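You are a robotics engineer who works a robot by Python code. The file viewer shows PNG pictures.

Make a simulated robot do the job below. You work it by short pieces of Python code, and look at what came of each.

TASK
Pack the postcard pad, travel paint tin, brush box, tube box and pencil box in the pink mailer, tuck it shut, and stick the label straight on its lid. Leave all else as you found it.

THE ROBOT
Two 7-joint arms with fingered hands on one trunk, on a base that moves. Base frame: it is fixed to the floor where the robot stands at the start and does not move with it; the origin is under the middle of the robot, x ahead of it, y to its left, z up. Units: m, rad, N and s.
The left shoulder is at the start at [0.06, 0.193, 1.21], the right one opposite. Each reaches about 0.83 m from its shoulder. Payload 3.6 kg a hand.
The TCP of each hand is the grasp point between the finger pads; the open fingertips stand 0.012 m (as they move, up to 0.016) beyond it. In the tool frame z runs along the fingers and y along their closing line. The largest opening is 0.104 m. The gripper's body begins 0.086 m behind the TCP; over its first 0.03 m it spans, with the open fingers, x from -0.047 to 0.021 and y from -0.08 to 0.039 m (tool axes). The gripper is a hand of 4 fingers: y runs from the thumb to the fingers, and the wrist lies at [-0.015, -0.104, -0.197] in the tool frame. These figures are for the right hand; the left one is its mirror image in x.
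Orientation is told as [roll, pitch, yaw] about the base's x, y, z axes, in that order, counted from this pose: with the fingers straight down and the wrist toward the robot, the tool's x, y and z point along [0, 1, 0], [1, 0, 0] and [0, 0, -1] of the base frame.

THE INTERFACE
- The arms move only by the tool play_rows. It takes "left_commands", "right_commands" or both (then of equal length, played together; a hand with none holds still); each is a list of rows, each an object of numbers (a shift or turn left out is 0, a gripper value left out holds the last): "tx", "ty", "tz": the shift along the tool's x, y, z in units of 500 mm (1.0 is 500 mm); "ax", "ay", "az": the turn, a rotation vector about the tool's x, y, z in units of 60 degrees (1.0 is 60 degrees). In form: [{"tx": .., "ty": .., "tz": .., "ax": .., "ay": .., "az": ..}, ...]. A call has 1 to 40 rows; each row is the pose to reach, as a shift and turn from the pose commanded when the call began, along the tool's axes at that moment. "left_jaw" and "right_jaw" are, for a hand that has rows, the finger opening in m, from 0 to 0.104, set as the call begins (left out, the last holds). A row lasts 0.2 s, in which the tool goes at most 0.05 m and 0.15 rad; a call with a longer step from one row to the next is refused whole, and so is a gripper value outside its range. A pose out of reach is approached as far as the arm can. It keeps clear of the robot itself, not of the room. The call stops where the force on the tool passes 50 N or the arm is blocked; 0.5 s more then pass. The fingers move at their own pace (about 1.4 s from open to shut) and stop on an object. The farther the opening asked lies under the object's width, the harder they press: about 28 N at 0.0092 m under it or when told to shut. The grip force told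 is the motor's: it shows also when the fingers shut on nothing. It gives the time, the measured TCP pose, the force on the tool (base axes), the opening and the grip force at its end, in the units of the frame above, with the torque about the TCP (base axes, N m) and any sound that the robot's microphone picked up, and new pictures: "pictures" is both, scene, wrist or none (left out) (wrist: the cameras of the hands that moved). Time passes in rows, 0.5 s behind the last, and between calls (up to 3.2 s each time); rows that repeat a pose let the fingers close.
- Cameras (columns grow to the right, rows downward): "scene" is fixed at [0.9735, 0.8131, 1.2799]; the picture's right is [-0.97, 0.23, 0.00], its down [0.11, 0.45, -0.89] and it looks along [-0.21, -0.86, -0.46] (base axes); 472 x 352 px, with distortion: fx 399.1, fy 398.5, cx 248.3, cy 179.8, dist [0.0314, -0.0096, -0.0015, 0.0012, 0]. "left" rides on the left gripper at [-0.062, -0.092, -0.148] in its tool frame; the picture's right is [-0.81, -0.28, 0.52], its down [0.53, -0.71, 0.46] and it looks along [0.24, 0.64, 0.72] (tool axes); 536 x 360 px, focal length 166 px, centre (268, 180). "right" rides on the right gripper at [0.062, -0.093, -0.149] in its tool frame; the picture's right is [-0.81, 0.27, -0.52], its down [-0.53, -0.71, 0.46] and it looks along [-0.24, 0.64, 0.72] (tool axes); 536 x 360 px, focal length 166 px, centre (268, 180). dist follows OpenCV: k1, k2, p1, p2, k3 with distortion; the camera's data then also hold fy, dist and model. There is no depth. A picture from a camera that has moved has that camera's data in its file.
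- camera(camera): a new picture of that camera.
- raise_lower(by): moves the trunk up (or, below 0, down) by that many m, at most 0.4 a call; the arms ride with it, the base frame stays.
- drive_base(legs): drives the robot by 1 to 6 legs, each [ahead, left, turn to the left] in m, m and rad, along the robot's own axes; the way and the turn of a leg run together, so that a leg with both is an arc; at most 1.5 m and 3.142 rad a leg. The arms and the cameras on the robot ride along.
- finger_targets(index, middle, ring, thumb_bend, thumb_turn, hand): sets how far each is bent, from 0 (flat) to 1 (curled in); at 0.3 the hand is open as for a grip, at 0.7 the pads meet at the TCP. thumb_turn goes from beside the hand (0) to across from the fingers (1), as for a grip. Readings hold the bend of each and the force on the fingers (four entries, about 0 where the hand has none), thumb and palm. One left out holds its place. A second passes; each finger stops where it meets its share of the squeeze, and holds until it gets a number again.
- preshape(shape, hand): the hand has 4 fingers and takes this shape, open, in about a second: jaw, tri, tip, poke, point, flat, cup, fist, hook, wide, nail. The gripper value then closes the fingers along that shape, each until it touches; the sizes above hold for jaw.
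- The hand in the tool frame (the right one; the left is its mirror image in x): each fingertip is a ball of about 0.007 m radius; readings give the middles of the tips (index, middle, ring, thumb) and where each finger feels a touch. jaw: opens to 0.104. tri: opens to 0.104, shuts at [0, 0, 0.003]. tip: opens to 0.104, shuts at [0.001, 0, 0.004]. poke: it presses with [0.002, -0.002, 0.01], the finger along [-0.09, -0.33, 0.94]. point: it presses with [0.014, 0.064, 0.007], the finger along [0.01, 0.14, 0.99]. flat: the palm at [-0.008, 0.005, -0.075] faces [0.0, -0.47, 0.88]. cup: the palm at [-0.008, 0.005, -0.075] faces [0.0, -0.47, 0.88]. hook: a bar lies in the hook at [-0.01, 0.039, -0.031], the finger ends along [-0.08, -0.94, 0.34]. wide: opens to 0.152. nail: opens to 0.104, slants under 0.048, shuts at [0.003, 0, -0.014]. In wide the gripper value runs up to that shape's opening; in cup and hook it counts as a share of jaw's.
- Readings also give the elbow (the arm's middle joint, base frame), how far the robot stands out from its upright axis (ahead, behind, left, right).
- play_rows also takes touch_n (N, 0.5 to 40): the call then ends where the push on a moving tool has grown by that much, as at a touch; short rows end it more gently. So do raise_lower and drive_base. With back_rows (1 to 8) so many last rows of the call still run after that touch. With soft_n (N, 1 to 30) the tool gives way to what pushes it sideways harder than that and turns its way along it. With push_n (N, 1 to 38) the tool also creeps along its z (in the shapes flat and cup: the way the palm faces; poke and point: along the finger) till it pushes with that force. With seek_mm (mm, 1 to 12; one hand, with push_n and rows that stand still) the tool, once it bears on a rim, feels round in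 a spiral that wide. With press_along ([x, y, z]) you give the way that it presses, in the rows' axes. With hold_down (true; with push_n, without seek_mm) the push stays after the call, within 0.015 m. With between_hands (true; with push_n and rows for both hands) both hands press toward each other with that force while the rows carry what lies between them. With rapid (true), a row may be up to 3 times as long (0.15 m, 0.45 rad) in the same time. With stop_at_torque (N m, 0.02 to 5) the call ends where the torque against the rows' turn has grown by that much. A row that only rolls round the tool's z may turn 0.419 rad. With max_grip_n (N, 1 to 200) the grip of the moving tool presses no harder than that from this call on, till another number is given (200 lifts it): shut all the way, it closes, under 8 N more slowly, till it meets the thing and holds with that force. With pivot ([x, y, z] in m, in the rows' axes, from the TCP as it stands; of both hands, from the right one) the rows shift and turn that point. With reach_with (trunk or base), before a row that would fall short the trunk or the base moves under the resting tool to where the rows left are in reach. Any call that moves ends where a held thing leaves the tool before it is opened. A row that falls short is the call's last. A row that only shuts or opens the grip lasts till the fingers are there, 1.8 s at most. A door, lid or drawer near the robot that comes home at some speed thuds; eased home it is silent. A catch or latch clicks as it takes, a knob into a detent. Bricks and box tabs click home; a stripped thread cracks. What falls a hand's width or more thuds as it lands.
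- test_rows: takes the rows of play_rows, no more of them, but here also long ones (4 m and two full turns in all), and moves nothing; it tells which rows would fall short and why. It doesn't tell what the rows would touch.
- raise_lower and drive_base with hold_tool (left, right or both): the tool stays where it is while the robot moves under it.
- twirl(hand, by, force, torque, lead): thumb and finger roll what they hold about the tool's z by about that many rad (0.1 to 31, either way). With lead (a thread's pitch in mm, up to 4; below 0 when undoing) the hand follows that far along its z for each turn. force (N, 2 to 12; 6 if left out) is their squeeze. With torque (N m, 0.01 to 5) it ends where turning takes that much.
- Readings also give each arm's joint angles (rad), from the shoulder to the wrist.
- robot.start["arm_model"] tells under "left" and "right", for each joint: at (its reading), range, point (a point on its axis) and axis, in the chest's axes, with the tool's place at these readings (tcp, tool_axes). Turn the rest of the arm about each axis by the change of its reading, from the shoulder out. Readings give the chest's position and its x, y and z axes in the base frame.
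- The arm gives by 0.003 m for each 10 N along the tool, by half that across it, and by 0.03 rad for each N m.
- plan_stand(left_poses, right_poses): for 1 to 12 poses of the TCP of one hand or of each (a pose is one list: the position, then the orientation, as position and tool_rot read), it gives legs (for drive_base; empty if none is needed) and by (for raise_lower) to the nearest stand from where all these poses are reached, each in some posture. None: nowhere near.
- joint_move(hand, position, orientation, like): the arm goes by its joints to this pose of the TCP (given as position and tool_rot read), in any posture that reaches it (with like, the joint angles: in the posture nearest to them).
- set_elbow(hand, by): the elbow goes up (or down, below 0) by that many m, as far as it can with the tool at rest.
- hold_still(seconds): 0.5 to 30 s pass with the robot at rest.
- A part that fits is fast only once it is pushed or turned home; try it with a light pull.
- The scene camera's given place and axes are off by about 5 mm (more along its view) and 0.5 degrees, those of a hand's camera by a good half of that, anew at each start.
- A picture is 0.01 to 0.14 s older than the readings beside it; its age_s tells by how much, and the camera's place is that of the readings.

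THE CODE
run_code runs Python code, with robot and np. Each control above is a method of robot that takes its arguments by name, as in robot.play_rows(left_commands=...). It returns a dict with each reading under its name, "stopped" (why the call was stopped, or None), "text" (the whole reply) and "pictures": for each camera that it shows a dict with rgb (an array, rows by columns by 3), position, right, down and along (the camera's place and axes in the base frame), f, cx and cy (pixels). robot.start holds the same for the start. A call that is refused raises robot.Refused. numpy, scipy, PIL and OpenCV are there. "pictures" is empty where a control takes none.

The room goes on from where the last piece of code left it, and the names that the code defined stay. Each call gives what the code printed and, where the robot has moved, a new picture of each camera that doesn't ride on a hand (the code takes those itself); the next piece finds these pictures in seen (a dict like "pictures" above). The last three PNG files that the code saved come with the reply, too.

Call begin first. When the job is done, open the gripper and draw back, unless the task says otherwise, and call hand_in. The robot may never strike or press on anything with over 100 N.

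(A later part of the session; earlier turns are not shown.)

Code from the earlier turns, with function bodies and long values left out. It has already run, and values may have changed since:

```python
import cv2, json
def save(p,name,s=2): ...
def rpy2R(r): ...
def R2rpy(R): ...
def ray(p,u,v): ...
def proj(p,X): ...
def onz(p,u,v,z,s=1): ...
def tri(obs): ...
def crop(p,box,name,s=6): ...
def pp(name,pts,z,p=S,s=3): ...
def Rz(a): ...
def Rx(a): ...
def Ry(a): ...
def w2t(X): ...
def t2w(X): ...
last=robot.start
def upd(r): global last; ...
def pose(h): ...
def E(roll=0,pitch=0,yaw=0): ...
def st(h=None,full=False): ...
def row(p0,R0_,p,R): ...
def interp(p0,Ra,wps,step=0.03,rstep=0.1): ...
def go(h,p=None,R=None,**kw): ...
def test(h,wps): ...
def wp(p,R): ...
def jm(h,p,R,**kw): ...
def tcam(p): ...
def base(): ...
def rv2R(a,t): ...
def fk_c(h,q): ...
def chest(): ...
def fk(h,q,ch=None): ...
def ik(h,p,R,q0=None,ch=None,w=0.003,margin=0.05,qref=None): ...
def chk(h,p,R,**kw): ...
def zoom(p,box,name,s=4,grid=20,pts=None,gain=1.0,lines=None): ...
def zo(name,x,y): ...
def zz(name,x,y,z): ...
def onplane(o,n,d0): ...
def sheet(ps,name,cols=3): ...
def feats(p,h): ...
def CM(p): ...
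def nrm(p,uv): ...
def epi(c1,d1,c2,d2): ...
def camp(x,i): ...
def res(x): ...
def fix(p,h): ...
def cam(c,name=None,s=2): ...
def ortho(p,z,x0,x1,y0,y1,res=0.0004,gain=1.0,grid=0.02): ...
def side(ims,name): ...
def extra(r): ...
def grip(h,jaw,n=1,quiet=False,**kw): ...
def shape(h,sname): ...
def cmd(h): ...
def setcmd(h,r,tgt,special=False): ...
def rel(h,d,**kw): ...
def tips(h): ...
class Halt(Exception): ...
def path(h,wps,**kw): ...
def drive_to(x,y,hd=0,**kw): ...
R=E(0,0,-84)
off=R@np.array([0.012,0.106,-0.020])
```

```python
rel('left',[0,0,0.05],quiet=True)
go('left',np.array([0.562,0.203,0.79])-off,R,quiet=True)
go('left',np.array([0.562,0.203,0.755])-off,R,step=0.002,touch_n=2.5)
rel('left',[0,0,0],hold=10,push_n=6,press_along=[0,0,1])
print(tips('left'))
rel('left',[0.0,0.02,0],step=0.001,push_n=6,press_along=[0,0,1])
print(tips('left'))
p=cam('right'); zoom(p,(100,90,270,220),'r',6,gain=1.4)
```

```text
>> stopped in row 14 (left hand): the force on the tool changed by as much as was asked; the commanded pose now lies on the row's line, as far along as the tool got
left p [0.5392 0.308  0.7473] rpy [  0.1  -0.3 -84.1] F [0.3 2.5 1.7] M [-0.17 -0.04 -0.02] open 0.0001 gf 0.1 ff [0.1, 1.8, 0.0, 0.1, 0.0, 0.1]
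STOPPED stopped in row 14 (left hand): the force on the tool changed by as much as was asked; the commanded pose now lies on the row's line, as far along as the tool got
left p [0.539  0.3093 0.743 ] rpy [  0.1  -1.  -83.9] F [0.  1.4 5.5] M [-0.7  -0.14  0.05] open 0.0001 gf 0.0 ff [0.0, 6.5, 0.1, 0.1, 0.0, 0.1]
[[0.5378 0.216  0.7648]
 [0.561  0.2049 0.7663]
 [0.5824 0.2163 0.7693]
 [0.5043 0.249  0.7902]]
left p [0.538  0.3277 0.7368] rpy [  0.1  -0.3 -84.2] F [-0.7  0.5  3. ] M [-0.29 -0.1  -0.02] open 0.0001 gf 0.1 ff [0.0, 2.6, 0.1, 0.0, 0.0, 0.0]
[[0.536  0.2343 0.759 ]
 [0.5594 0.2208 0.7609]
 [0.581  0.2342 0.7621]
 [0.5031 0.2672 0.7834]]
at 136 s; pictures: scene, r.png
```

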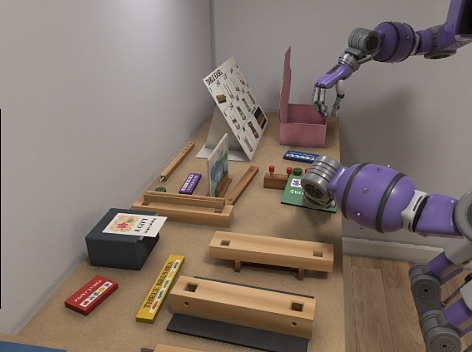

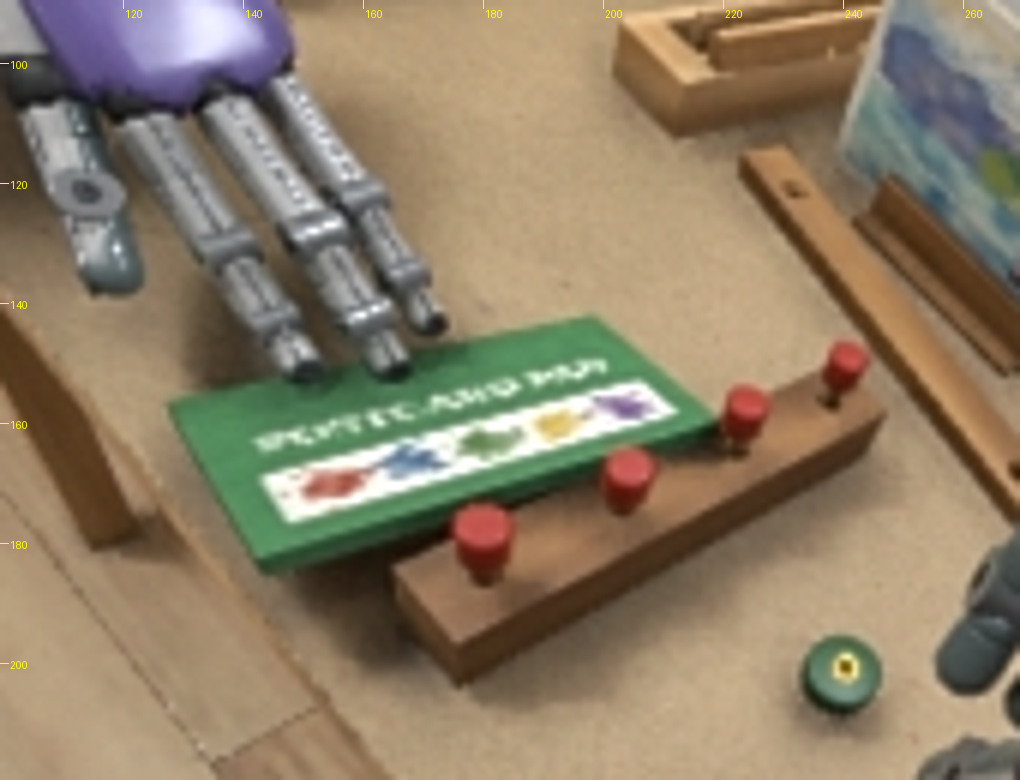

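```python
rel('left',[0,0.02,0.13],quiet=True)
for a,b in [((793,518),(493,176)),((886,448),(370,141)),((958,380),(259,121))]:
    print('knob',tri([zo('pa',*a),zo('pb',*b)]))
for uv in [(168,405),(595,315),(265,560)]: print(zo('r',*uv)[1:3])
print(proj(p,[[0.5012,0.2441,0.7491],[0.6468,0.222,0.7537],[0.4857,0.1518,0.7757]]))
shape('left','poke'); grip('left',None if False else last['left_opening'],n=1) if False else None
r=upd(robot.hold_still(seconds=1)); print(last['left_fingertips'],last['left_bend'])
p=cam('right'); zoom(p,(60,0,230,130),'r',6,gain=1.4); cam('left','l')
```

```text
knob (array([0.534 , 0.1243, 0.8029]), array([0.0006, 0.0006]))
knob (array([0.5816, 0.1226, 0.8031]), array([0.0006, 0.0006]))
knob (array([0.633 , 0.1261, 0.8029]), array([0.0004, 0.0004]))
(127.5, 157.0)
(198.66666666666669, 142.0)
(143.66666666666666, 182.83333333333331)
[[127.123  155.4528]
 [198.881  139.6804]
 [142.9848 186.1492]]
poke 0.0001 [[-0.002, 0.0036, 0.0038], [0.0094, -0.0034, -0.042], [0.0249, -0.0068, -0.0498], [-0.0114, 0.0011, -0.0371]]
[[-0.0021, -0.0002, 0.0023], [0.009, -0.0037, -0.0469], [0.025, -0.0075, -0.0565], [-0.006, -0.0031, -0.0409]] [0.71, 0.93, 0.95, 1.0, 1.0]
at 140 s; pictures: scene, r.png, l.png
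```

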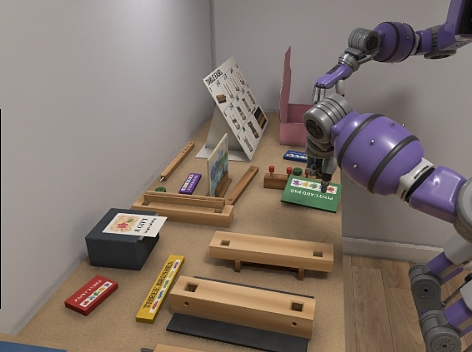

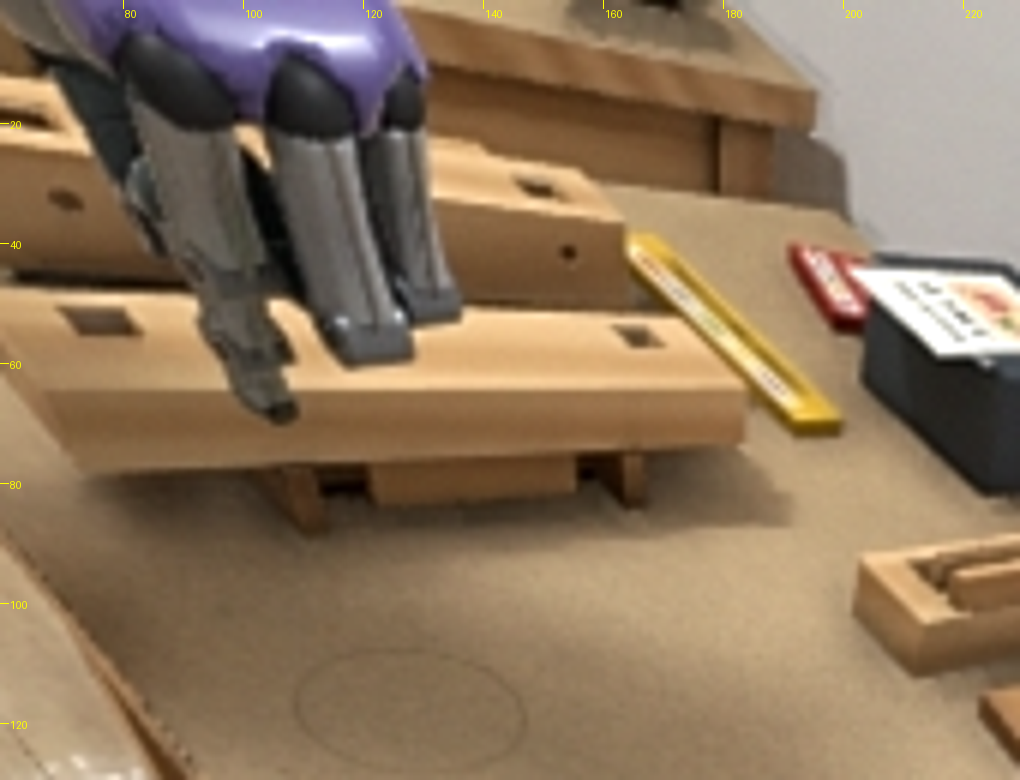

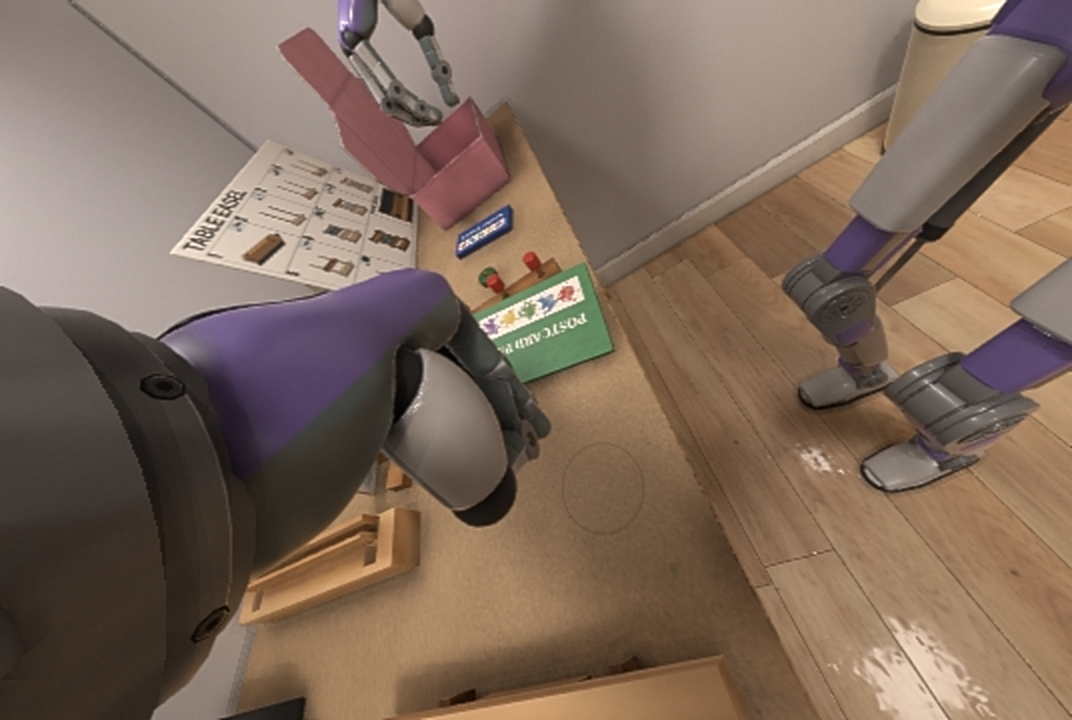

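```python
_shape=shape
def shape(h,sname):
    upd(robot.preshape(shape=sname,hand=h)); upd(robot.hold_still(seconds=1.0)); print(sname,last[h+'_opening'],last[h+'_fingertips'],last[h+'_bend'])
shape('left','point')
ti=np.array(last['left_fingertips'][0]); R=E(0,0,-90); off=R@ti
go('left',np.array([0.558,0.129,0.86])-off,R)
go('left',np.array([0.558,0.129,0.815])-off,R,step=0.01); print(tips('left'))
p=cam('right'); zoom(p,(100,60,270,220),'r',6,gain=1.4,pts=tips('left')[:1]); q=cam('left'); zoom(q,(180,100,340,240),'l',6,pts=tips('left')[:1])
```

```text
point 0.0001 [[-0.0133, 0.0587, 0.0026], [0.0104, -0.0074, -0.0566], [0.0247, -0.0103, -0.0626], [-0.0182, 0.0312, -0.0273]] [0.29, 1.0, 1.0, 0.99, 0.87]
left p [0.5707 0.1875 0.8592] rpy [ -0.2   0.2 -89.6] F [-1.1  0.4 -0.2] M [-0.03 -0.05 -0.01] open 0.0001 gf 0.0 ff [0.0, 0.0, 0.1, 0.0, 0.0, 0.0]
left p [0.5711 0.1861 0.817 ] rpy [ -0.2   0.1 -90.1] F [ 0.2 -0.   0.3] M [-0.01 -0.02  0.01] open 0.0001 gf 0.0 ff [0.0, 0.0, 0.1, 0.0, 0.1, 0.1]
[[0.5577 0.1274 0.8144]
 [0.5817 0.1934 0.8736]
 [0.5963 0.1961 0.8797]
 [0.5529 0.1549 0.8443]]
at 146 s; pictures: scene, r.png, l.png
```

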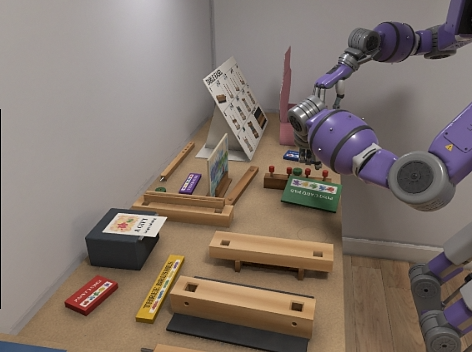

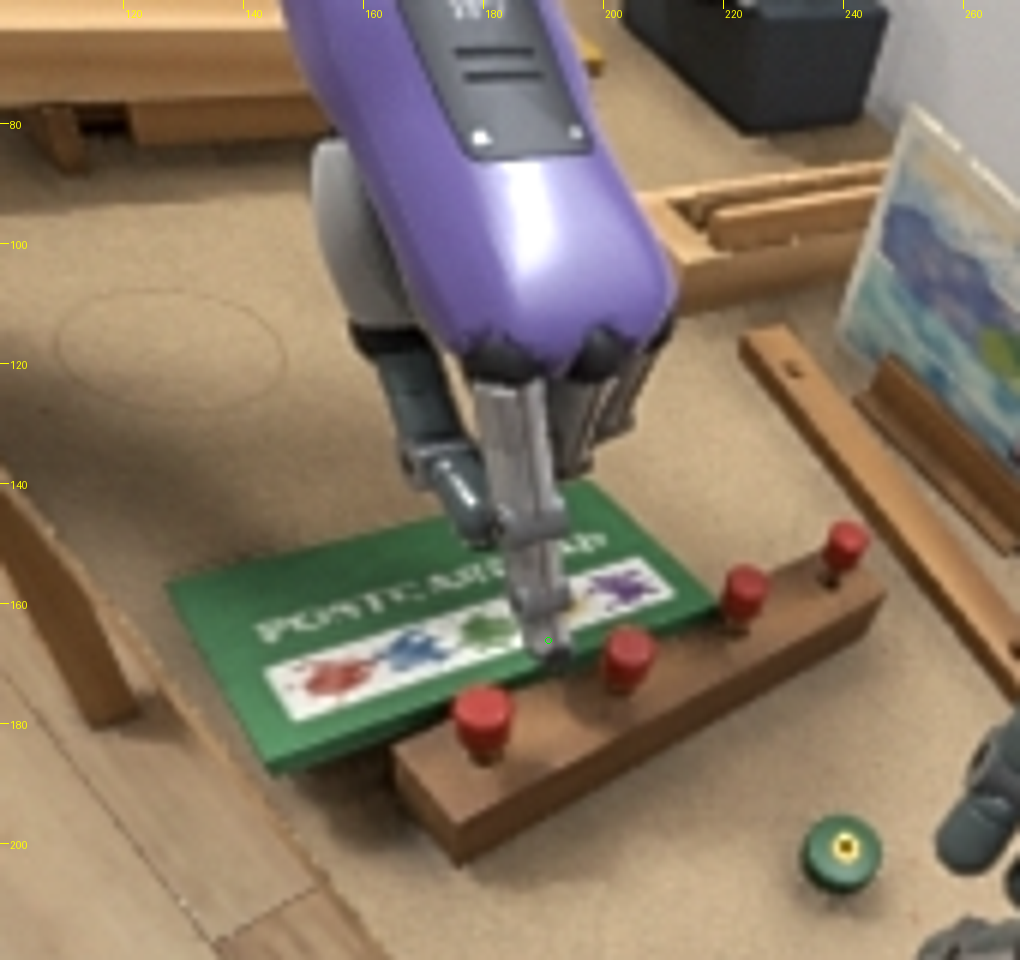

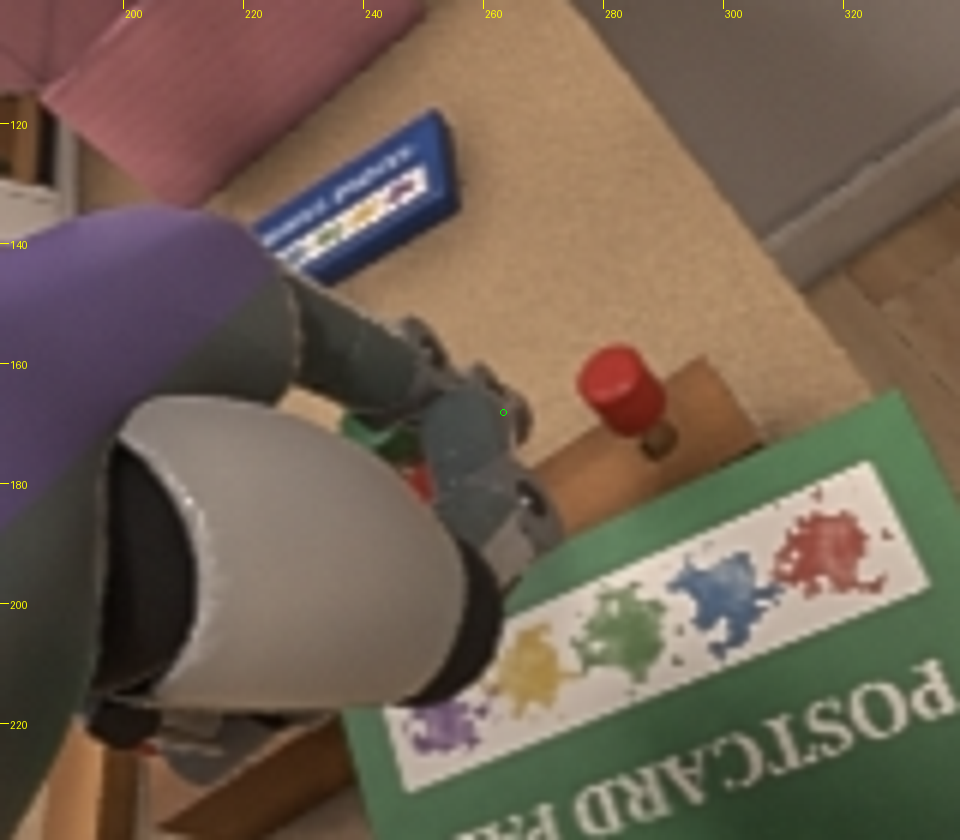

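```python
go('left',np.array([0.559,0.131,0.775])-off,R,step=0.002,touch_n=1.5); print(tips('left')[0])
z0=tips('left')[0][2]+0.0005
path('left',[(np.array([0.559,y,z0+dz])-off,R) for y,dz in [(0.139,0),(0.145,-0.002),(0.150,-0.008),(0.156,-0.018)]],step=0.002,touch_n=6); print(tips('left')[0])
p=cam('right'); zoom(p,(100,60,270,220),'r',6,gain=1.4,pts=tips('left')[:1]); q=cam('left','l')
```

```text
>> stopped in row 19 (left hand): the force on the tool changed by as much as was asked; the commanded pose now lies on the row's line, as far along as the tool got
left p [0.5726 0.1896 0.7821] rpy [ -0.2   0.1 -90.1] F [ 0.6  0.2 -0.2] M [ 0.   -0.01 -0.02] open 0.096 gf 0.0 ff [0.0, 0.0, 0.0, 0.0, 0.1, 0.0]
STOPPED stopped in row 19 (left hand): the force on the tool changed by as much as was asked; the commanded pose now lies on the row's line, as far along as the tool got
[0.56   0.127  0.7835]
left p [0.5723 0.216  0.7695] rpy [  0.3   0.2 -89.9] F [ 0.5 -0.1  0.4] M [-0.02 -0.01 -0.01] open 0.0003 gf 0.0 ff [0.0, 0.0, 0.0, 0.0, 0.0, 0.1]
[0.5596 0.1528 0.769 ]
at 154 s; pictures: scene, r.png, l.png
```

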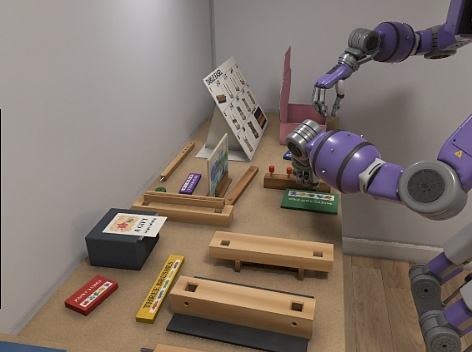

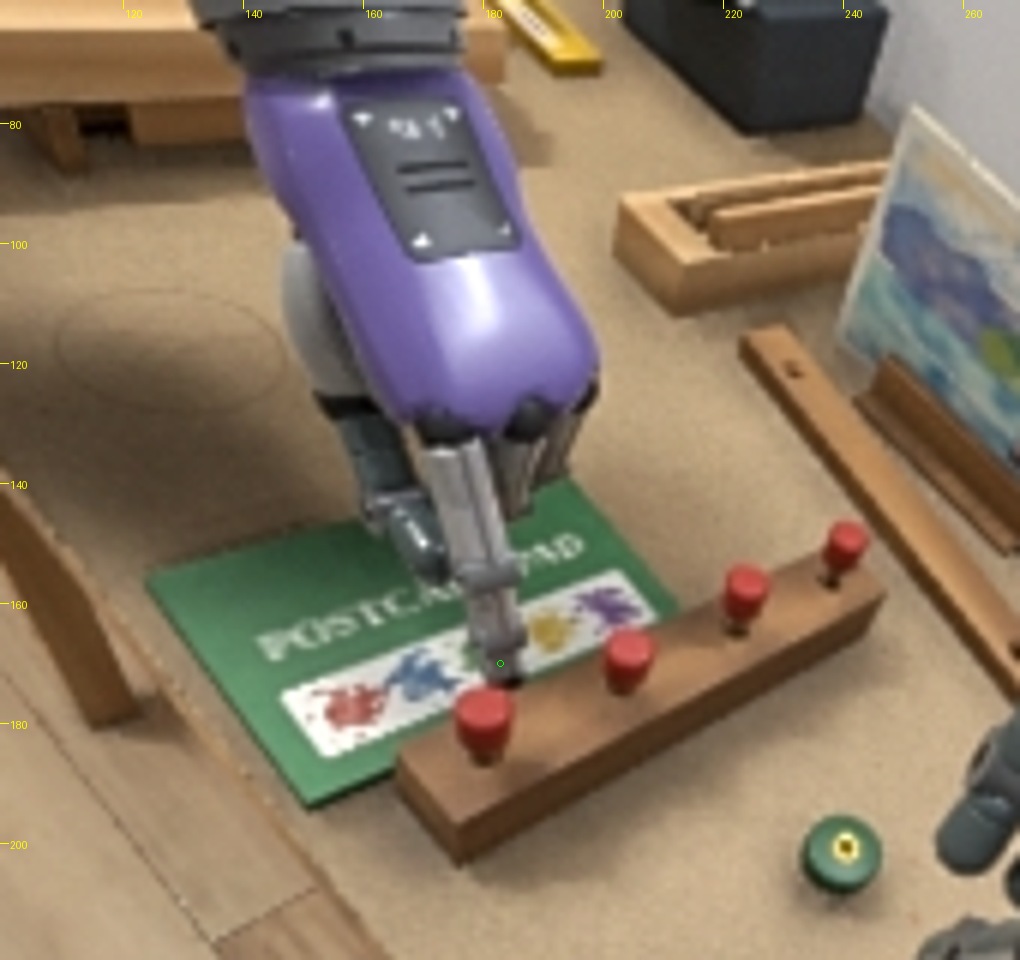

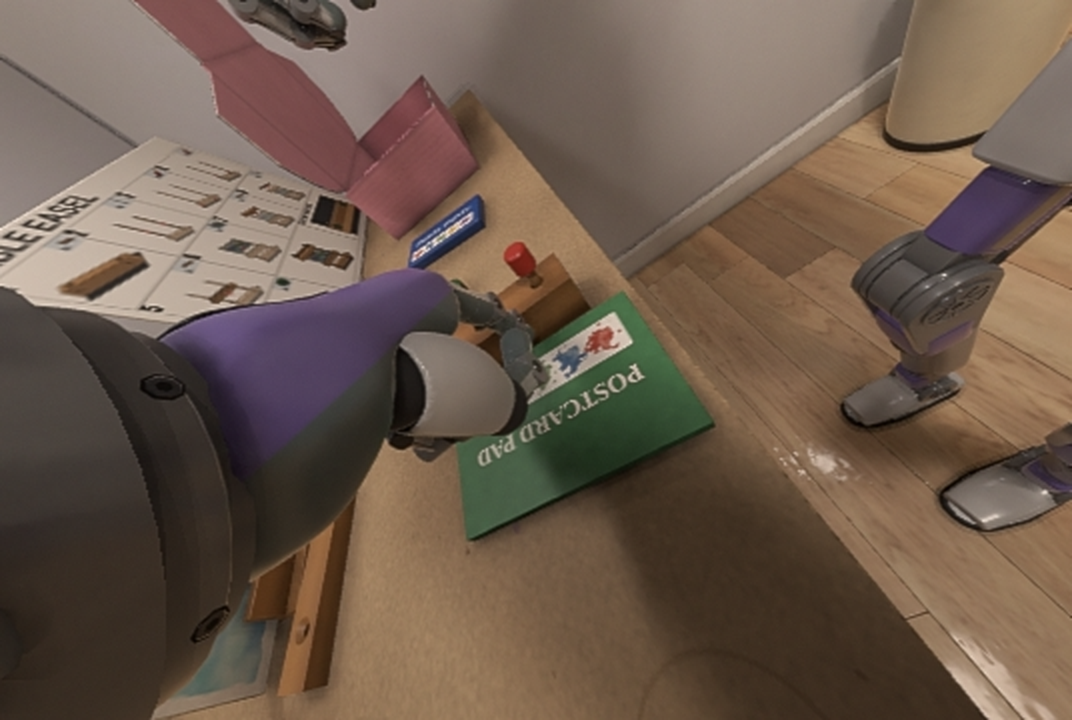

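```python
rel('left',[0,0.03,0.09],quiet=True)
go('left',[0.57,0.30,0.87],E(0,0,-60),quiet=True)
q=cam('left'); p=cam('right')
side([ortho(q,0.747,0.46,0.70,0.09,0.31),ortho(p,0.747,0.46,0.70,0.09,0.31,gain=1.4)],'o1')
```

```text
at 157 s; pictures: scene, o1.png
```

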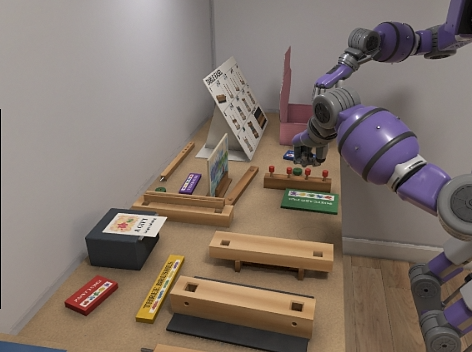

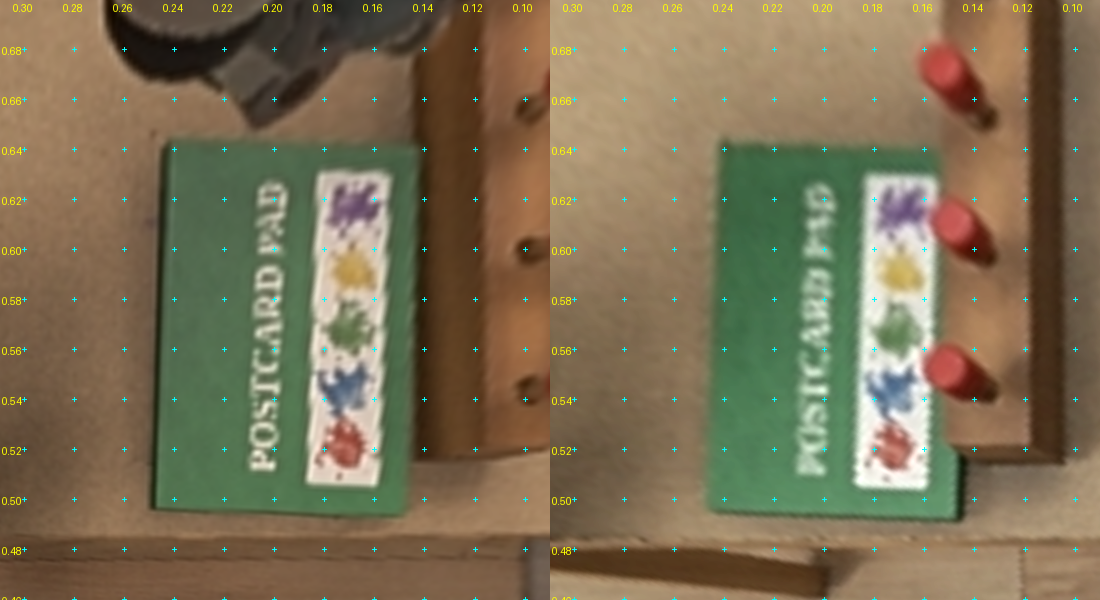

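```python
go('left',[0.57,0.26,0.88],E(0,0,-10),quiet=True)
shape('left','flat')
r=upd(robot.finger_targets(hand='left',index=.3,middle=.3,ring=.3)); upd(robot.hold_still(seconds=.5)); print(last['left_fingertips'])
R=E(0,0,-1.7); T=np.array(last['left_fingertips']); off=R@T[:2].mean(0)
go('left',np.array([0.660,0.193,0.80])-off,R)
go('left',np.array([0.660,0.193,0.76])-off,R,step=0.01,touch_n=3)
go('left',np.array([0.660,0.193,0.742])-off,R,step=0.002,touch_n=2); print(tips('left'))
p=cam('right'); zoom(p,(100,60,270,220),'r',6,gain=1.4)
```

```text
flat 0.0 [[-0.0123, 0.0959, -0.0246], [0.0108, 0.1067, -0.0202], [0.0325, 0.097, -0.0242], [-0.0419, 0.0564, -0.047]] [0.0, 0.0, 0.0, 0.21, 0.0]
[[-0.0061, 0.058, 0.0035], [0.0113, 0.0636, 0.0042], [0.0266, 0.059, 0.0004], [-0.0402, 0.0574, -0.0472]]
left p [0.5998 0.1916 0.8036] rpy [ 0.1 -0.4 -1.6] F [ 0.5 -0.4  0.5] M [ 0.04 -0.01 -0.02] open 0.0456 gf 0.1 ff [0.1, 0.1, 0.1, 0.0, 0.0, 0.1]
left p [0.5986 0.1927 0.7631] rpy [-0.1  0.3 -1.8] F [-0.4 -0.4  0.6] M [ 0.06 -0.02  0.  ] open 0.0456 gf 0.1 ff [0.1, 0.1, 0.0, 0.1, 0.0, 0.0]
  >> stopped in row 8 (left hand): the force on the tool changed by as much as was asked; the commanded pose now lies on the row's line, as far along as the tool got
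left p [0.5989 0.1935 0.752 ] rpy [-0.2  0.2 -1.8] F [-1.3 -0.3  0.2] M [-0.    0.01 -0.04] open 0.0456 gf 0.1 ff [0.1, 0.0, 0.0, 0.1, 0.0, 0.0]
STOPPED stopped in row 8 (left hand): the force on the tool changed by as much as was asked; the commanded pose now lies on the row's line, as far along as the tool got
[[0.6567 0.1855 0.7484]
 [0.6577 0.2044 0.7495]
 [0.6587 0.2182 0.7513]
 [0.6551 0.1517 0.7992]]
at 169 s; pictures: scene, r.png
```

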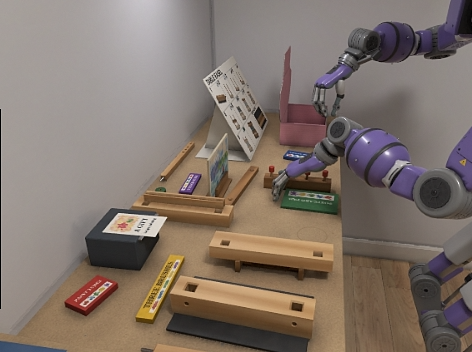

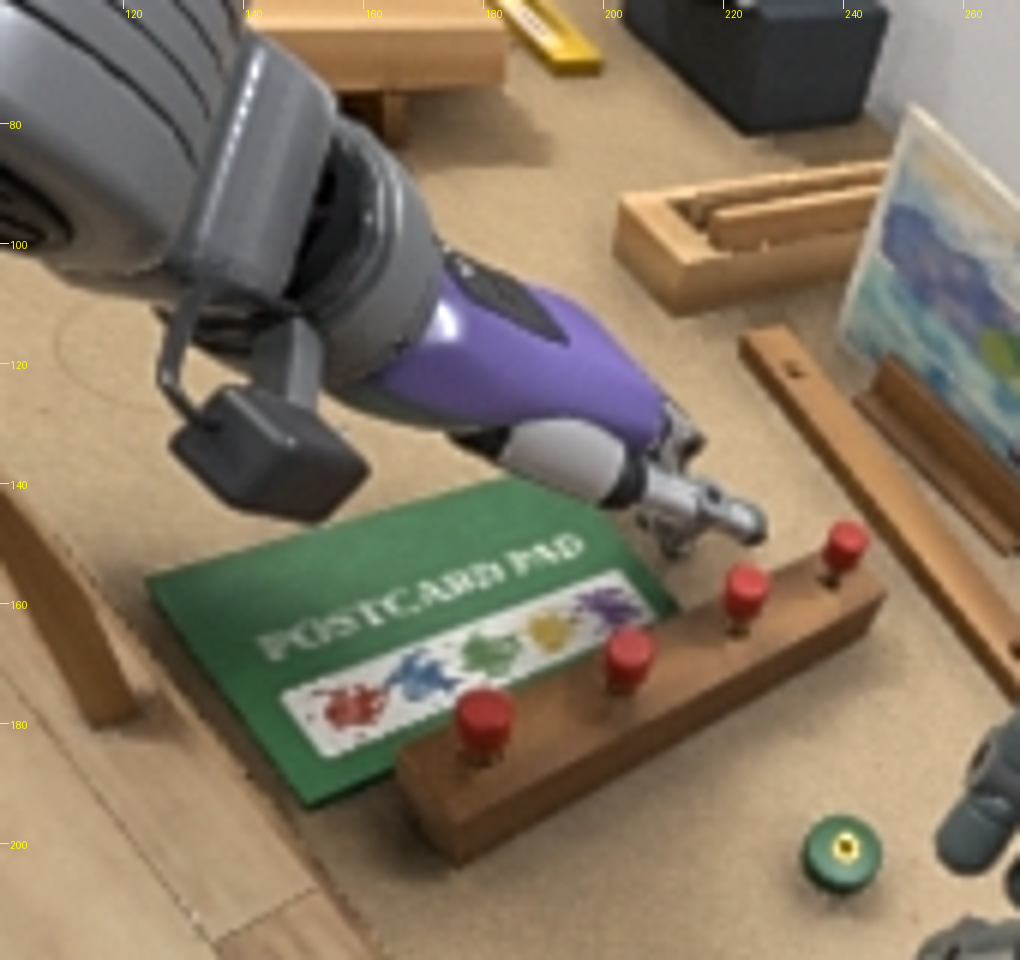

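```python
rel('left',[-0.045,0.012,0],step=0.003,touch_n=6); print(tips('left'))
p=cam('right'); q=cam('left')
side([ortho(q,0.747,0.42,0.66,0.09,0.31),ortho(p,0.747,0.42,0.66,0.09,0.31,gain=1.4)],'o1')
```

```text
left p [0.555  0.205  0.7527] rpy [-0.2  0.2 -1.8] F [ 0.1 -0.3  1.2] M [ 0.03 -0.03 -0.03] open 0.0454 gf 0.2 ff [0.3, 0.4, 0.1, 0.1, 0.0, 0.0]
[[0.6147 0.1968 0.7496]
 [0.6145 0.215  0.7486]
 [0.6149 0.2298 0.752 ]
 [0.6113 0.1632 0.7999]]
at 173 s; pictures: scene, o1.png
```

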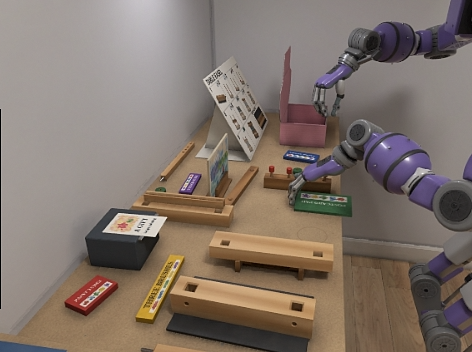

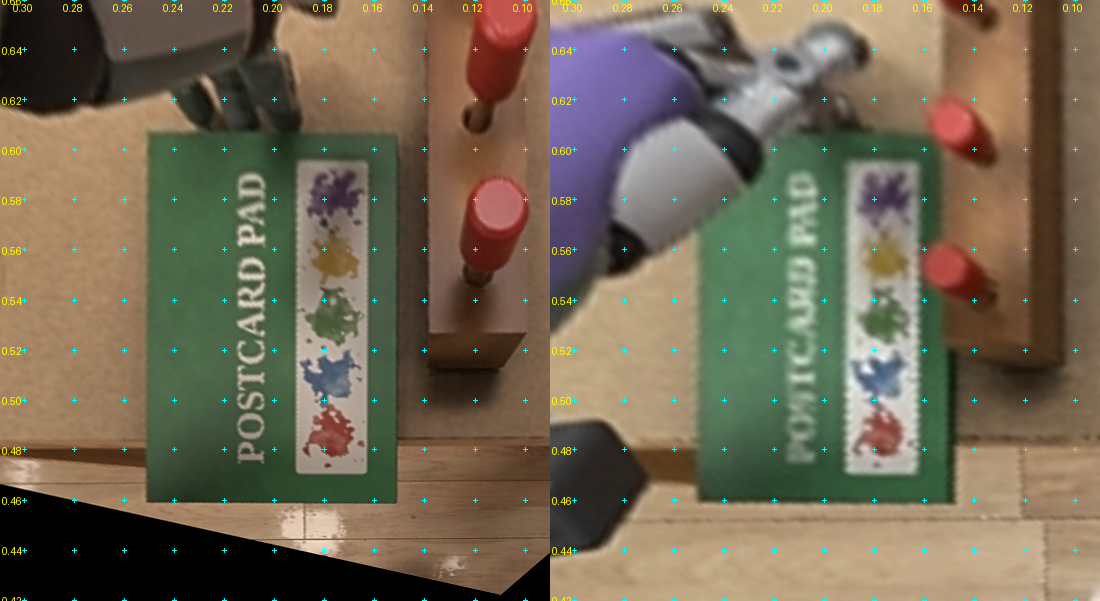

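```python
rel('left',[-0.024,0.008,0],step=0.003,touch_n=6)
rel('left',[0.006,0,0.0],quiet=True); rel('left',[0,0.02,0.13],quiet=True)
go('left',[0.52,0.47,0.94],E(-12,-5,-15),quiet=True)
shape('left','jaw'); shape('right','wide')
RG=E(0,0,90)@Rx(np.radians(-6))
go('right',[0.48,0.12,0.90],E(0,0,60),jaw=0.124,quiet=True)
go('right',[0.467,0.204,0.88],RG,quiet=True)
go('right',[0.467,0.204,0.79],RG,step=0.015); st('right',True); print(tips('right'))
p=cam('right'); q=cam('left')
side([ortho(q,0.747,0.40,0.64,0.09,0.31),ortho(p,0.747,0.40,0.64,0.09,0.31,gain=1.4)],'o1')
```

```text
left p [0.5304 0.2121 0.7501] rpy [-0.2  0.2 -1.8] F [ 0.7 -0.4 -0.1] M [-0.04  0.01  0.  ] open 0.0455 gf 0.0 ff [0.3, 0.0, 0.0, 0.0, 0.0, 0.1]
jaw 0.1025 [[-0.0065, 0.0569, 0.0032], [0.011, 0.0582, 0.0045], [0.0266, 0.059, 0.0004], [0.0004, -0.0598, 0.0021]] [0.31, 0.3, 0.3, 0.3, 0.97]
wide 0.1517 [[0.0059, 0.0828, -0.0149], [-0.0114, 0.0831, -0.0121], [-0.0284, 0.0838, -0.0175], [0.0009, -0.0832, -0.0153]] [0.14, 0.16, 0.12, 0.0, 1.0]
right p [0.4657 0.203  0.7888] rpy [ 0.1 -6.  90. ] F [-0.5  0.3  0.1] M [-0.01 -0.03  0.02] open 0.1227 gf 0.2 ff [0.0, 0.1, 0.0, 0.1, 0.1, 0.0]
right p [0.4657 0.203  0.7888] rpy [ 0.1 -6.  90. ] F [-0.5  0.3  0.1] M [-0.01 -0.03  0.02] open 0.1227 gf 0.2 ff [0.0, 0.1, 0.0, 0.1, 0.1, 0.0]
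   q [0.77, 0.654, -0.873, 1.983, 1.159, -1.073, -0.735] elbow [ 0.295 -0.142  0.971] tips [[0.007, 0.069, -0.003], [-0.0108, 0.0687, -0.0015], [-0.028, 0.07, -0.0047], [0.0003, -0.0703, -0.0042]] bend [0.24, 0.25, 0.23, 0.02, 0.99]
base [0.1278 0.2204] 0.14929370694001295 trunk [-0.439, 0.097] chest [0.1689 0.2215 1.2188] out [0.471, 0.26, 0.519, 0.44]
[[0.4588 0.2713 0.799 ]
 [0.4766 0.2712 0.7975]
 [0.4938 0.2721 0.8008]
 [0.4654 0.1327 0.7856]]
at 189 s; pictures: scene, o1.png
```

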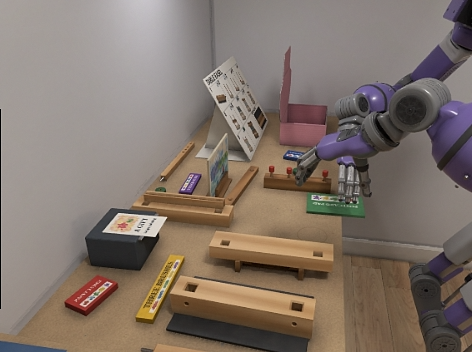

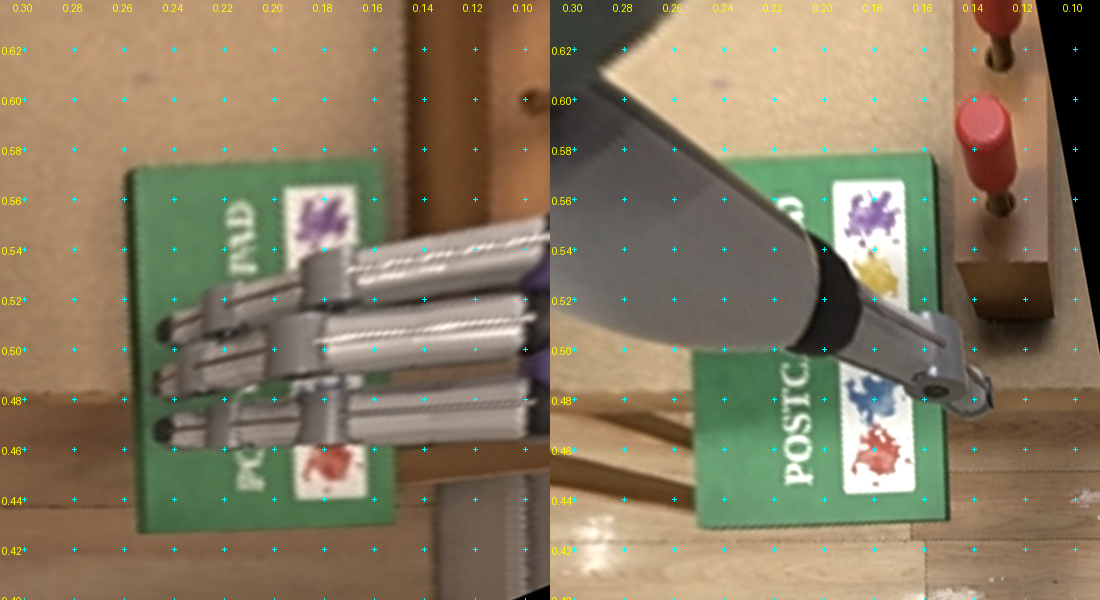

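```python
RG=E(0,0,91.7)@Rx(np.radians(-6))
go('right',[0.467,0.2005,0.76],RG,step=0.01,touch_n=3,quiet=True)
go('right',[0.467,0.2005,0.741],RG,step=0.003,touch_n=3); print(tips('right'))
grip('right',0.085,n=8,max_grip_n=12); print(tips('right'))
p0=cam('right'); q=cam('left'); zoom(q,(380,90,536,220),'l',6)
zoom(p0,(150,130,330,300),'r',5,gain=1.4)
```

```text
right p [0.466  0.201  0.7409] rpy [ 0.1 -6.1 91.4] F [0.5 0.1 0.2] M [0.01 0.02 0.03] open 0.1227 gf 0.1 ff [0.0, 0.1, 0.1, 0.0, 0.0, 0.1]
[[0.4573 0.269  0.7513]
 [0.4751 0.2693 0.7497]
 [0.4923 0.2707 0.753 ]
 [0.4675 0.1306 0.7376]]
right p [0.4652 0.2004 0.7414] rpy [-0.1 -5.9 91.5] F [-0.8 -0.1  1.9] M [-0.17 -0.01  0.  ] open 0.0965 gf 12.1 ff [9.1, 1.2, 1.9, 0.0, 13.4, 0.1]
   tips [[0.0064, 0.0546, 0.0039], [-0.011, 0.0549, 0.0044], [-0.0276, 0.0564, 0.0001], [-0.0003, -0.0595, 0.0018]]
[[0.4574 0.255  0.7431]
 [0.4747 0.2558 0.7427]
 [0.4913 0.2572 0.7472]
 [0.467  0.1415 0.7335]]
at 195 s; pictures: scene, l.png, r.png
```

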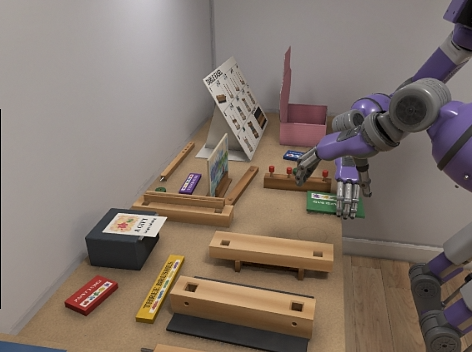

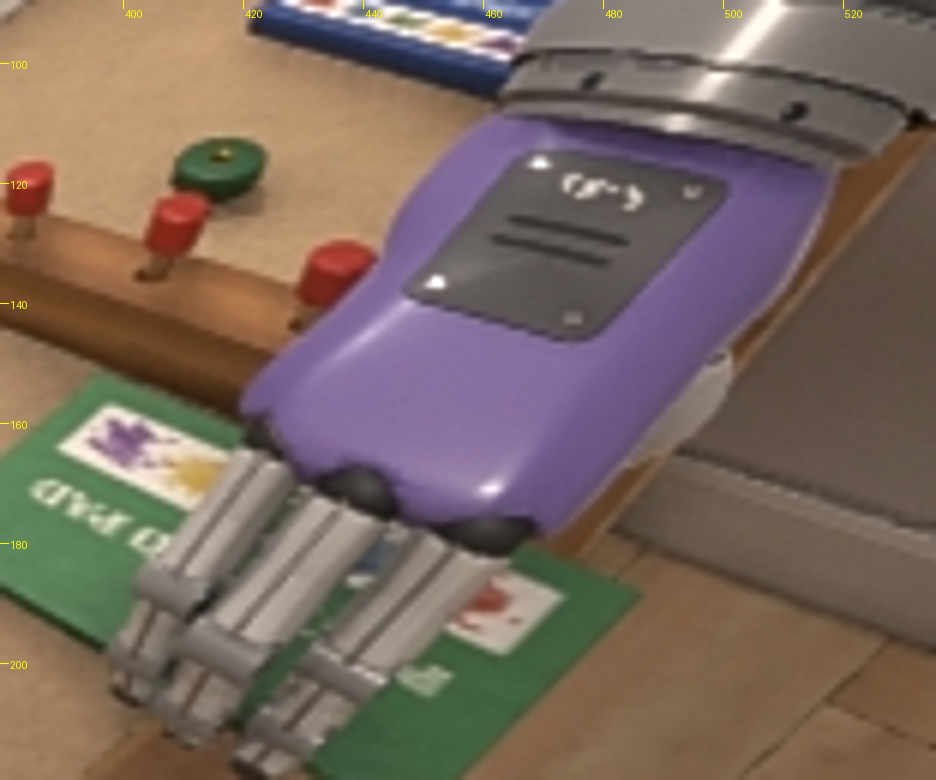

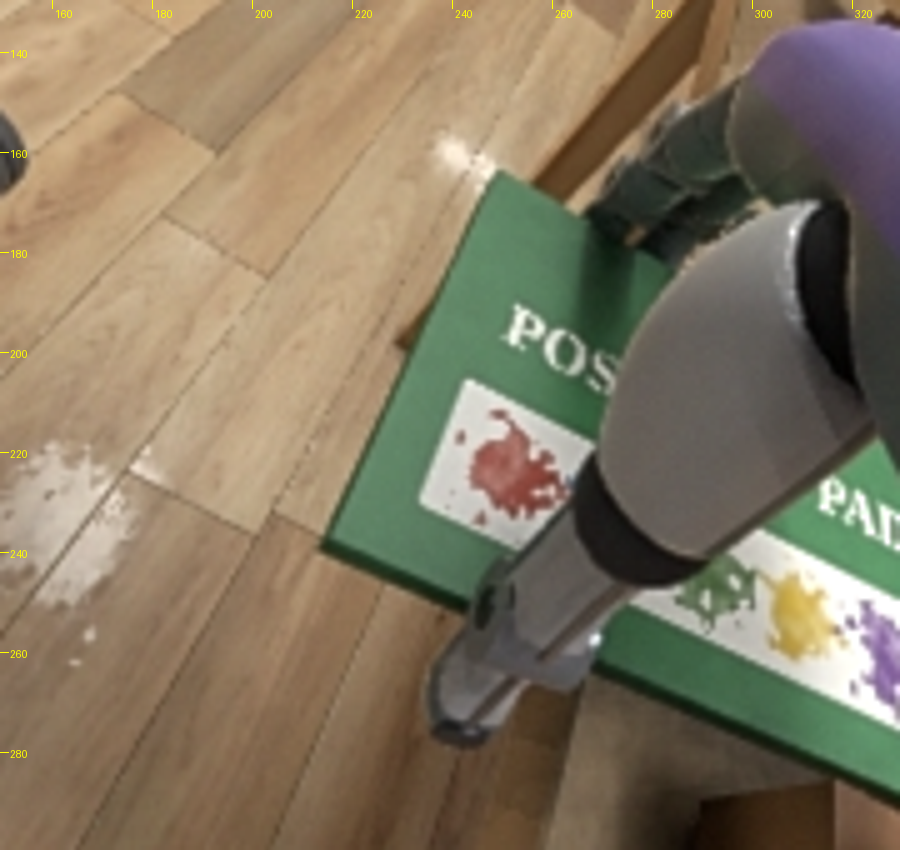

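```python
def track(pa,pb,pts,win=15):
    a=cv2.cvtColor(pa['rgb'],cv2.COLOR_RGB2GRAY);b=cv2.cvtColor(pb['rgb'],cv2.COLOR_RGB2GRAY)
    P0=np.array(pts,np.float32).reshape(-1,1,2)
    P1,s_,e=cv2.calcOpticalFlowPyrLK(a,b,P0,None,winSize=(win,win),maxLevel=1)
    return (P1-P0)[:,0]
TP=[(245,212),(252,224),(258,197),(309,252),(326,262),(312,228)]
rel('right',[0,0,0.016],step=0.002)
p1=cam('right'); print(track(p0,p1,TP).round(2).tolist())
upd(robot.hold_still(seconds=4)); p2=cam('right'); print(track(p0,p2,TP).round(2).tolist()); st('right')
q=cam('left'); zoom(q,(340,90,536,220),'l',5)
```

```text
right p [0.4659 0.2002 0.7568] rpy [ 0.2 -6.  91.5] F [ 0.4  0.2 -0.8] M [0.04 0.03 0.  ] open 0.0965 gf 11.5 ff [9.1, 1.3, 2.2, 0.0, 12.1, 0.0]
[[0.44999998807907104, 0.07999999821186066], [0.05999999865889549, 0.15000000596046448], [0.28999999165534973, -0.10000000149011612], [-2.059999942779541, 0.75], [-3.25, 0.8899999856948853], [-1.899999976158142, 1.2799999713897705]]
[[1.9800000190734863, -0.7400000095367432], [0.9800000190734863, -0.47999998927116394], [1.190000057220459, -0.550000011920929], [-6.03000020980835, 2.140000104904175], [0.8700000047683716, -4.170000076293945], [-3.700000047683716, 5.639999866485596]]
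right p [0.4658 0.2001 0.7566] rpy [ 0.2 -6.  91.5] F [-0.1  0.6 -0.9] M [-0.    0.01  0.02] open 0.0932 gf 11.8 ff [9.7, 1.3, 0.6, 0.1, 11.6, 0.0]
at 201 s; pictures: scene, l.png
```

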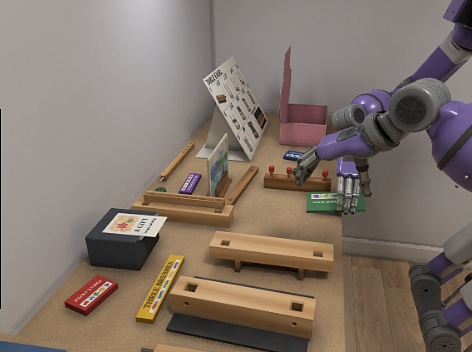

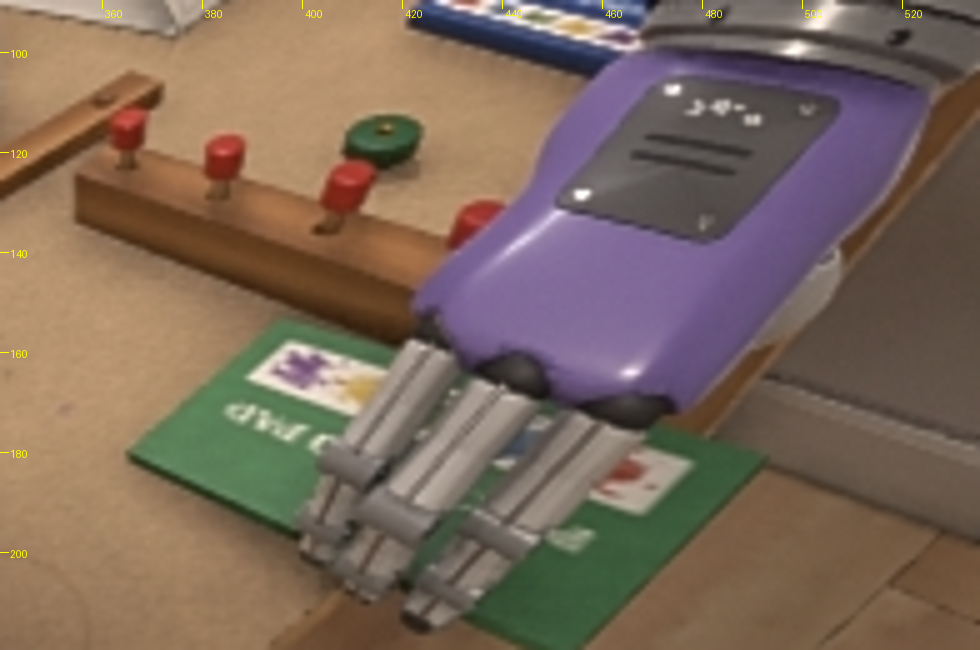

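```python
wps=[]
for a,fx,fy in [(80,0.578,0.207),(68,0.578,0.209),(56,0.575,0.211),(45,0.568,0.213),(34,0.556,0.216),(22,0.542,0.219),(11,0.529,0.222),(0,0.516,0.226)]:
    d=Rz(np.radians(a))@np.array([0,0.111,0]); wps.append(([fx+d[0]+0.0,fy+d[1],0.757],E(0,0,a)@Rx(np.radians(-6))))
print([np.round(w[0],3) for w in wps])
path('right',[(cmd('right')[0],cmd('right')[1])],quiet=True,hold=0) if False else None
q=np.array(last['right_joint angles'])
for w in wps[::3]+wps[-1:]: q=chk('right',*w,q0=q)
```

```text
[array([0.469, 0.226, 0.757]), array([0.475, 0.251, 0.757]), array([0.483, 0.273, 0.757]), array([0.49 , 0.291, 0.757]), array([0.494, 0.308, 0.757]), array([0.5  , 0.322, 0.757]), array([0.508, 0.331, 0.757]), array([0.516, 0.337, 0.757])]
right [0.469 0.226 0.757] [-0. -6. 80.] q [ 0.67  0.56 -0.86  1.93  0.94 -0.99 -0.59] err 0.000 0.000 elbow [ 0.273 -0.118  0.947]
right [0.49  0.291 0.757] [ 0. -6. 45.] q [ 0.4   0.16 -0.72  1.95  0.13 -1.07 -0.04] err 0.000 0.000 elbow [ 0.202 -0.001  0.899]
right [0.508 0.331 0.757] [ 0. -6. 11.] q [ 0.3  -0.19 -0.74  1.77 -0.59 -1.13  0.53] err 0.000 0.000 elbow [0.169 0.107 0.908]
right [0.516 0.337 0.757] [ 0. -6.  0.] q [ 0.3  -0.29 -0.73  1.67 -0.79 -1.17  0.72] err 0.000 0.000 elbow [0.171 0.137 0.917]
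at 201 s; pictures: none, as the robot has not moved
```

```python
drive_to(0.128,0.35,np.degrees(base()[1]),hold_tool='right')
test('right',wps)
path('right',wps,step=0.008,rstep=0.06)
p=cam('right','r'); q=cam('left','l')
```

```text
left p [0.5205 0.5997 0.942 ] rpy [-11.9  -4.9 -14.9] F [ 0.3 -0.6  0.3] M [0.04 0.03 0.  ] open 0.1025 gf 0.1 ff [0.0, 0.0, 0.0, 0.0, 0.1, 0.1]
   q [0.192, 0.899, 0.25, 2.361, 1.047, -1.23, 0.311] elbow [0.17  0.79  1.019] tips [[-0.0065, 0.0569, 0.0032], [0.011, 0.0582, 0.0045], [0.0266, 0.059, 0.0004], [0.0004, -0.0598, 0.0021]] bend [0.31, 0.3, 0.3, 0.3, 0.97]
right p [0.4671 0.2015 0.7558] rpy [ 0.2 -6.  91.5] F [-0.6 -0.4  0. ] M [0.   0.02 0.03] open 0.0927 gf 11.8 ff [9.4, 0.9, 0.3, 0.0, 10.6, 0.1]
   q [0.642, 0.934, -0.74, 1.854, 1.538, -0.993, -1.204] elbow [ 0.255 -0.08   1.017] tips [[0.0062, 0.054, 0.0036], [-0.011, 0.0549, 0.0044], [-0.0284, 0.0539, 0.0012], [0.0008, -0.058, 0.003]] bend [0.34, 0.33, 0.34, 0.35, 0.97]
base [0.1281 0.354 ] 0.14929370694001295 trunk [-0.44, 0.097] chest [0.1717 0.3515 1.2164] out [0.471, 0.26, 0.52, 0.51]
every row is in reach
right fingertips at the last pose, as now bent (base frame): [[0.661, 0.076, 0.759], [0.655, 0.06, 0.76], [0.647, 0.045, 0.762], [0.557, 0.117, 0.75]]
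right p [0.5158 0.3368 0.7568] rpy [-0.  -6.  -0.2] F [-0.3 -0.1 -0.2] M [-0.01 -0.   -0.02] open 0.0931 gf 11.6 ff [10.8, 0.6, 0.2, 0.0, 11.5, 0.0]
at 211 s; pictures: scene, r.png, l.png
```

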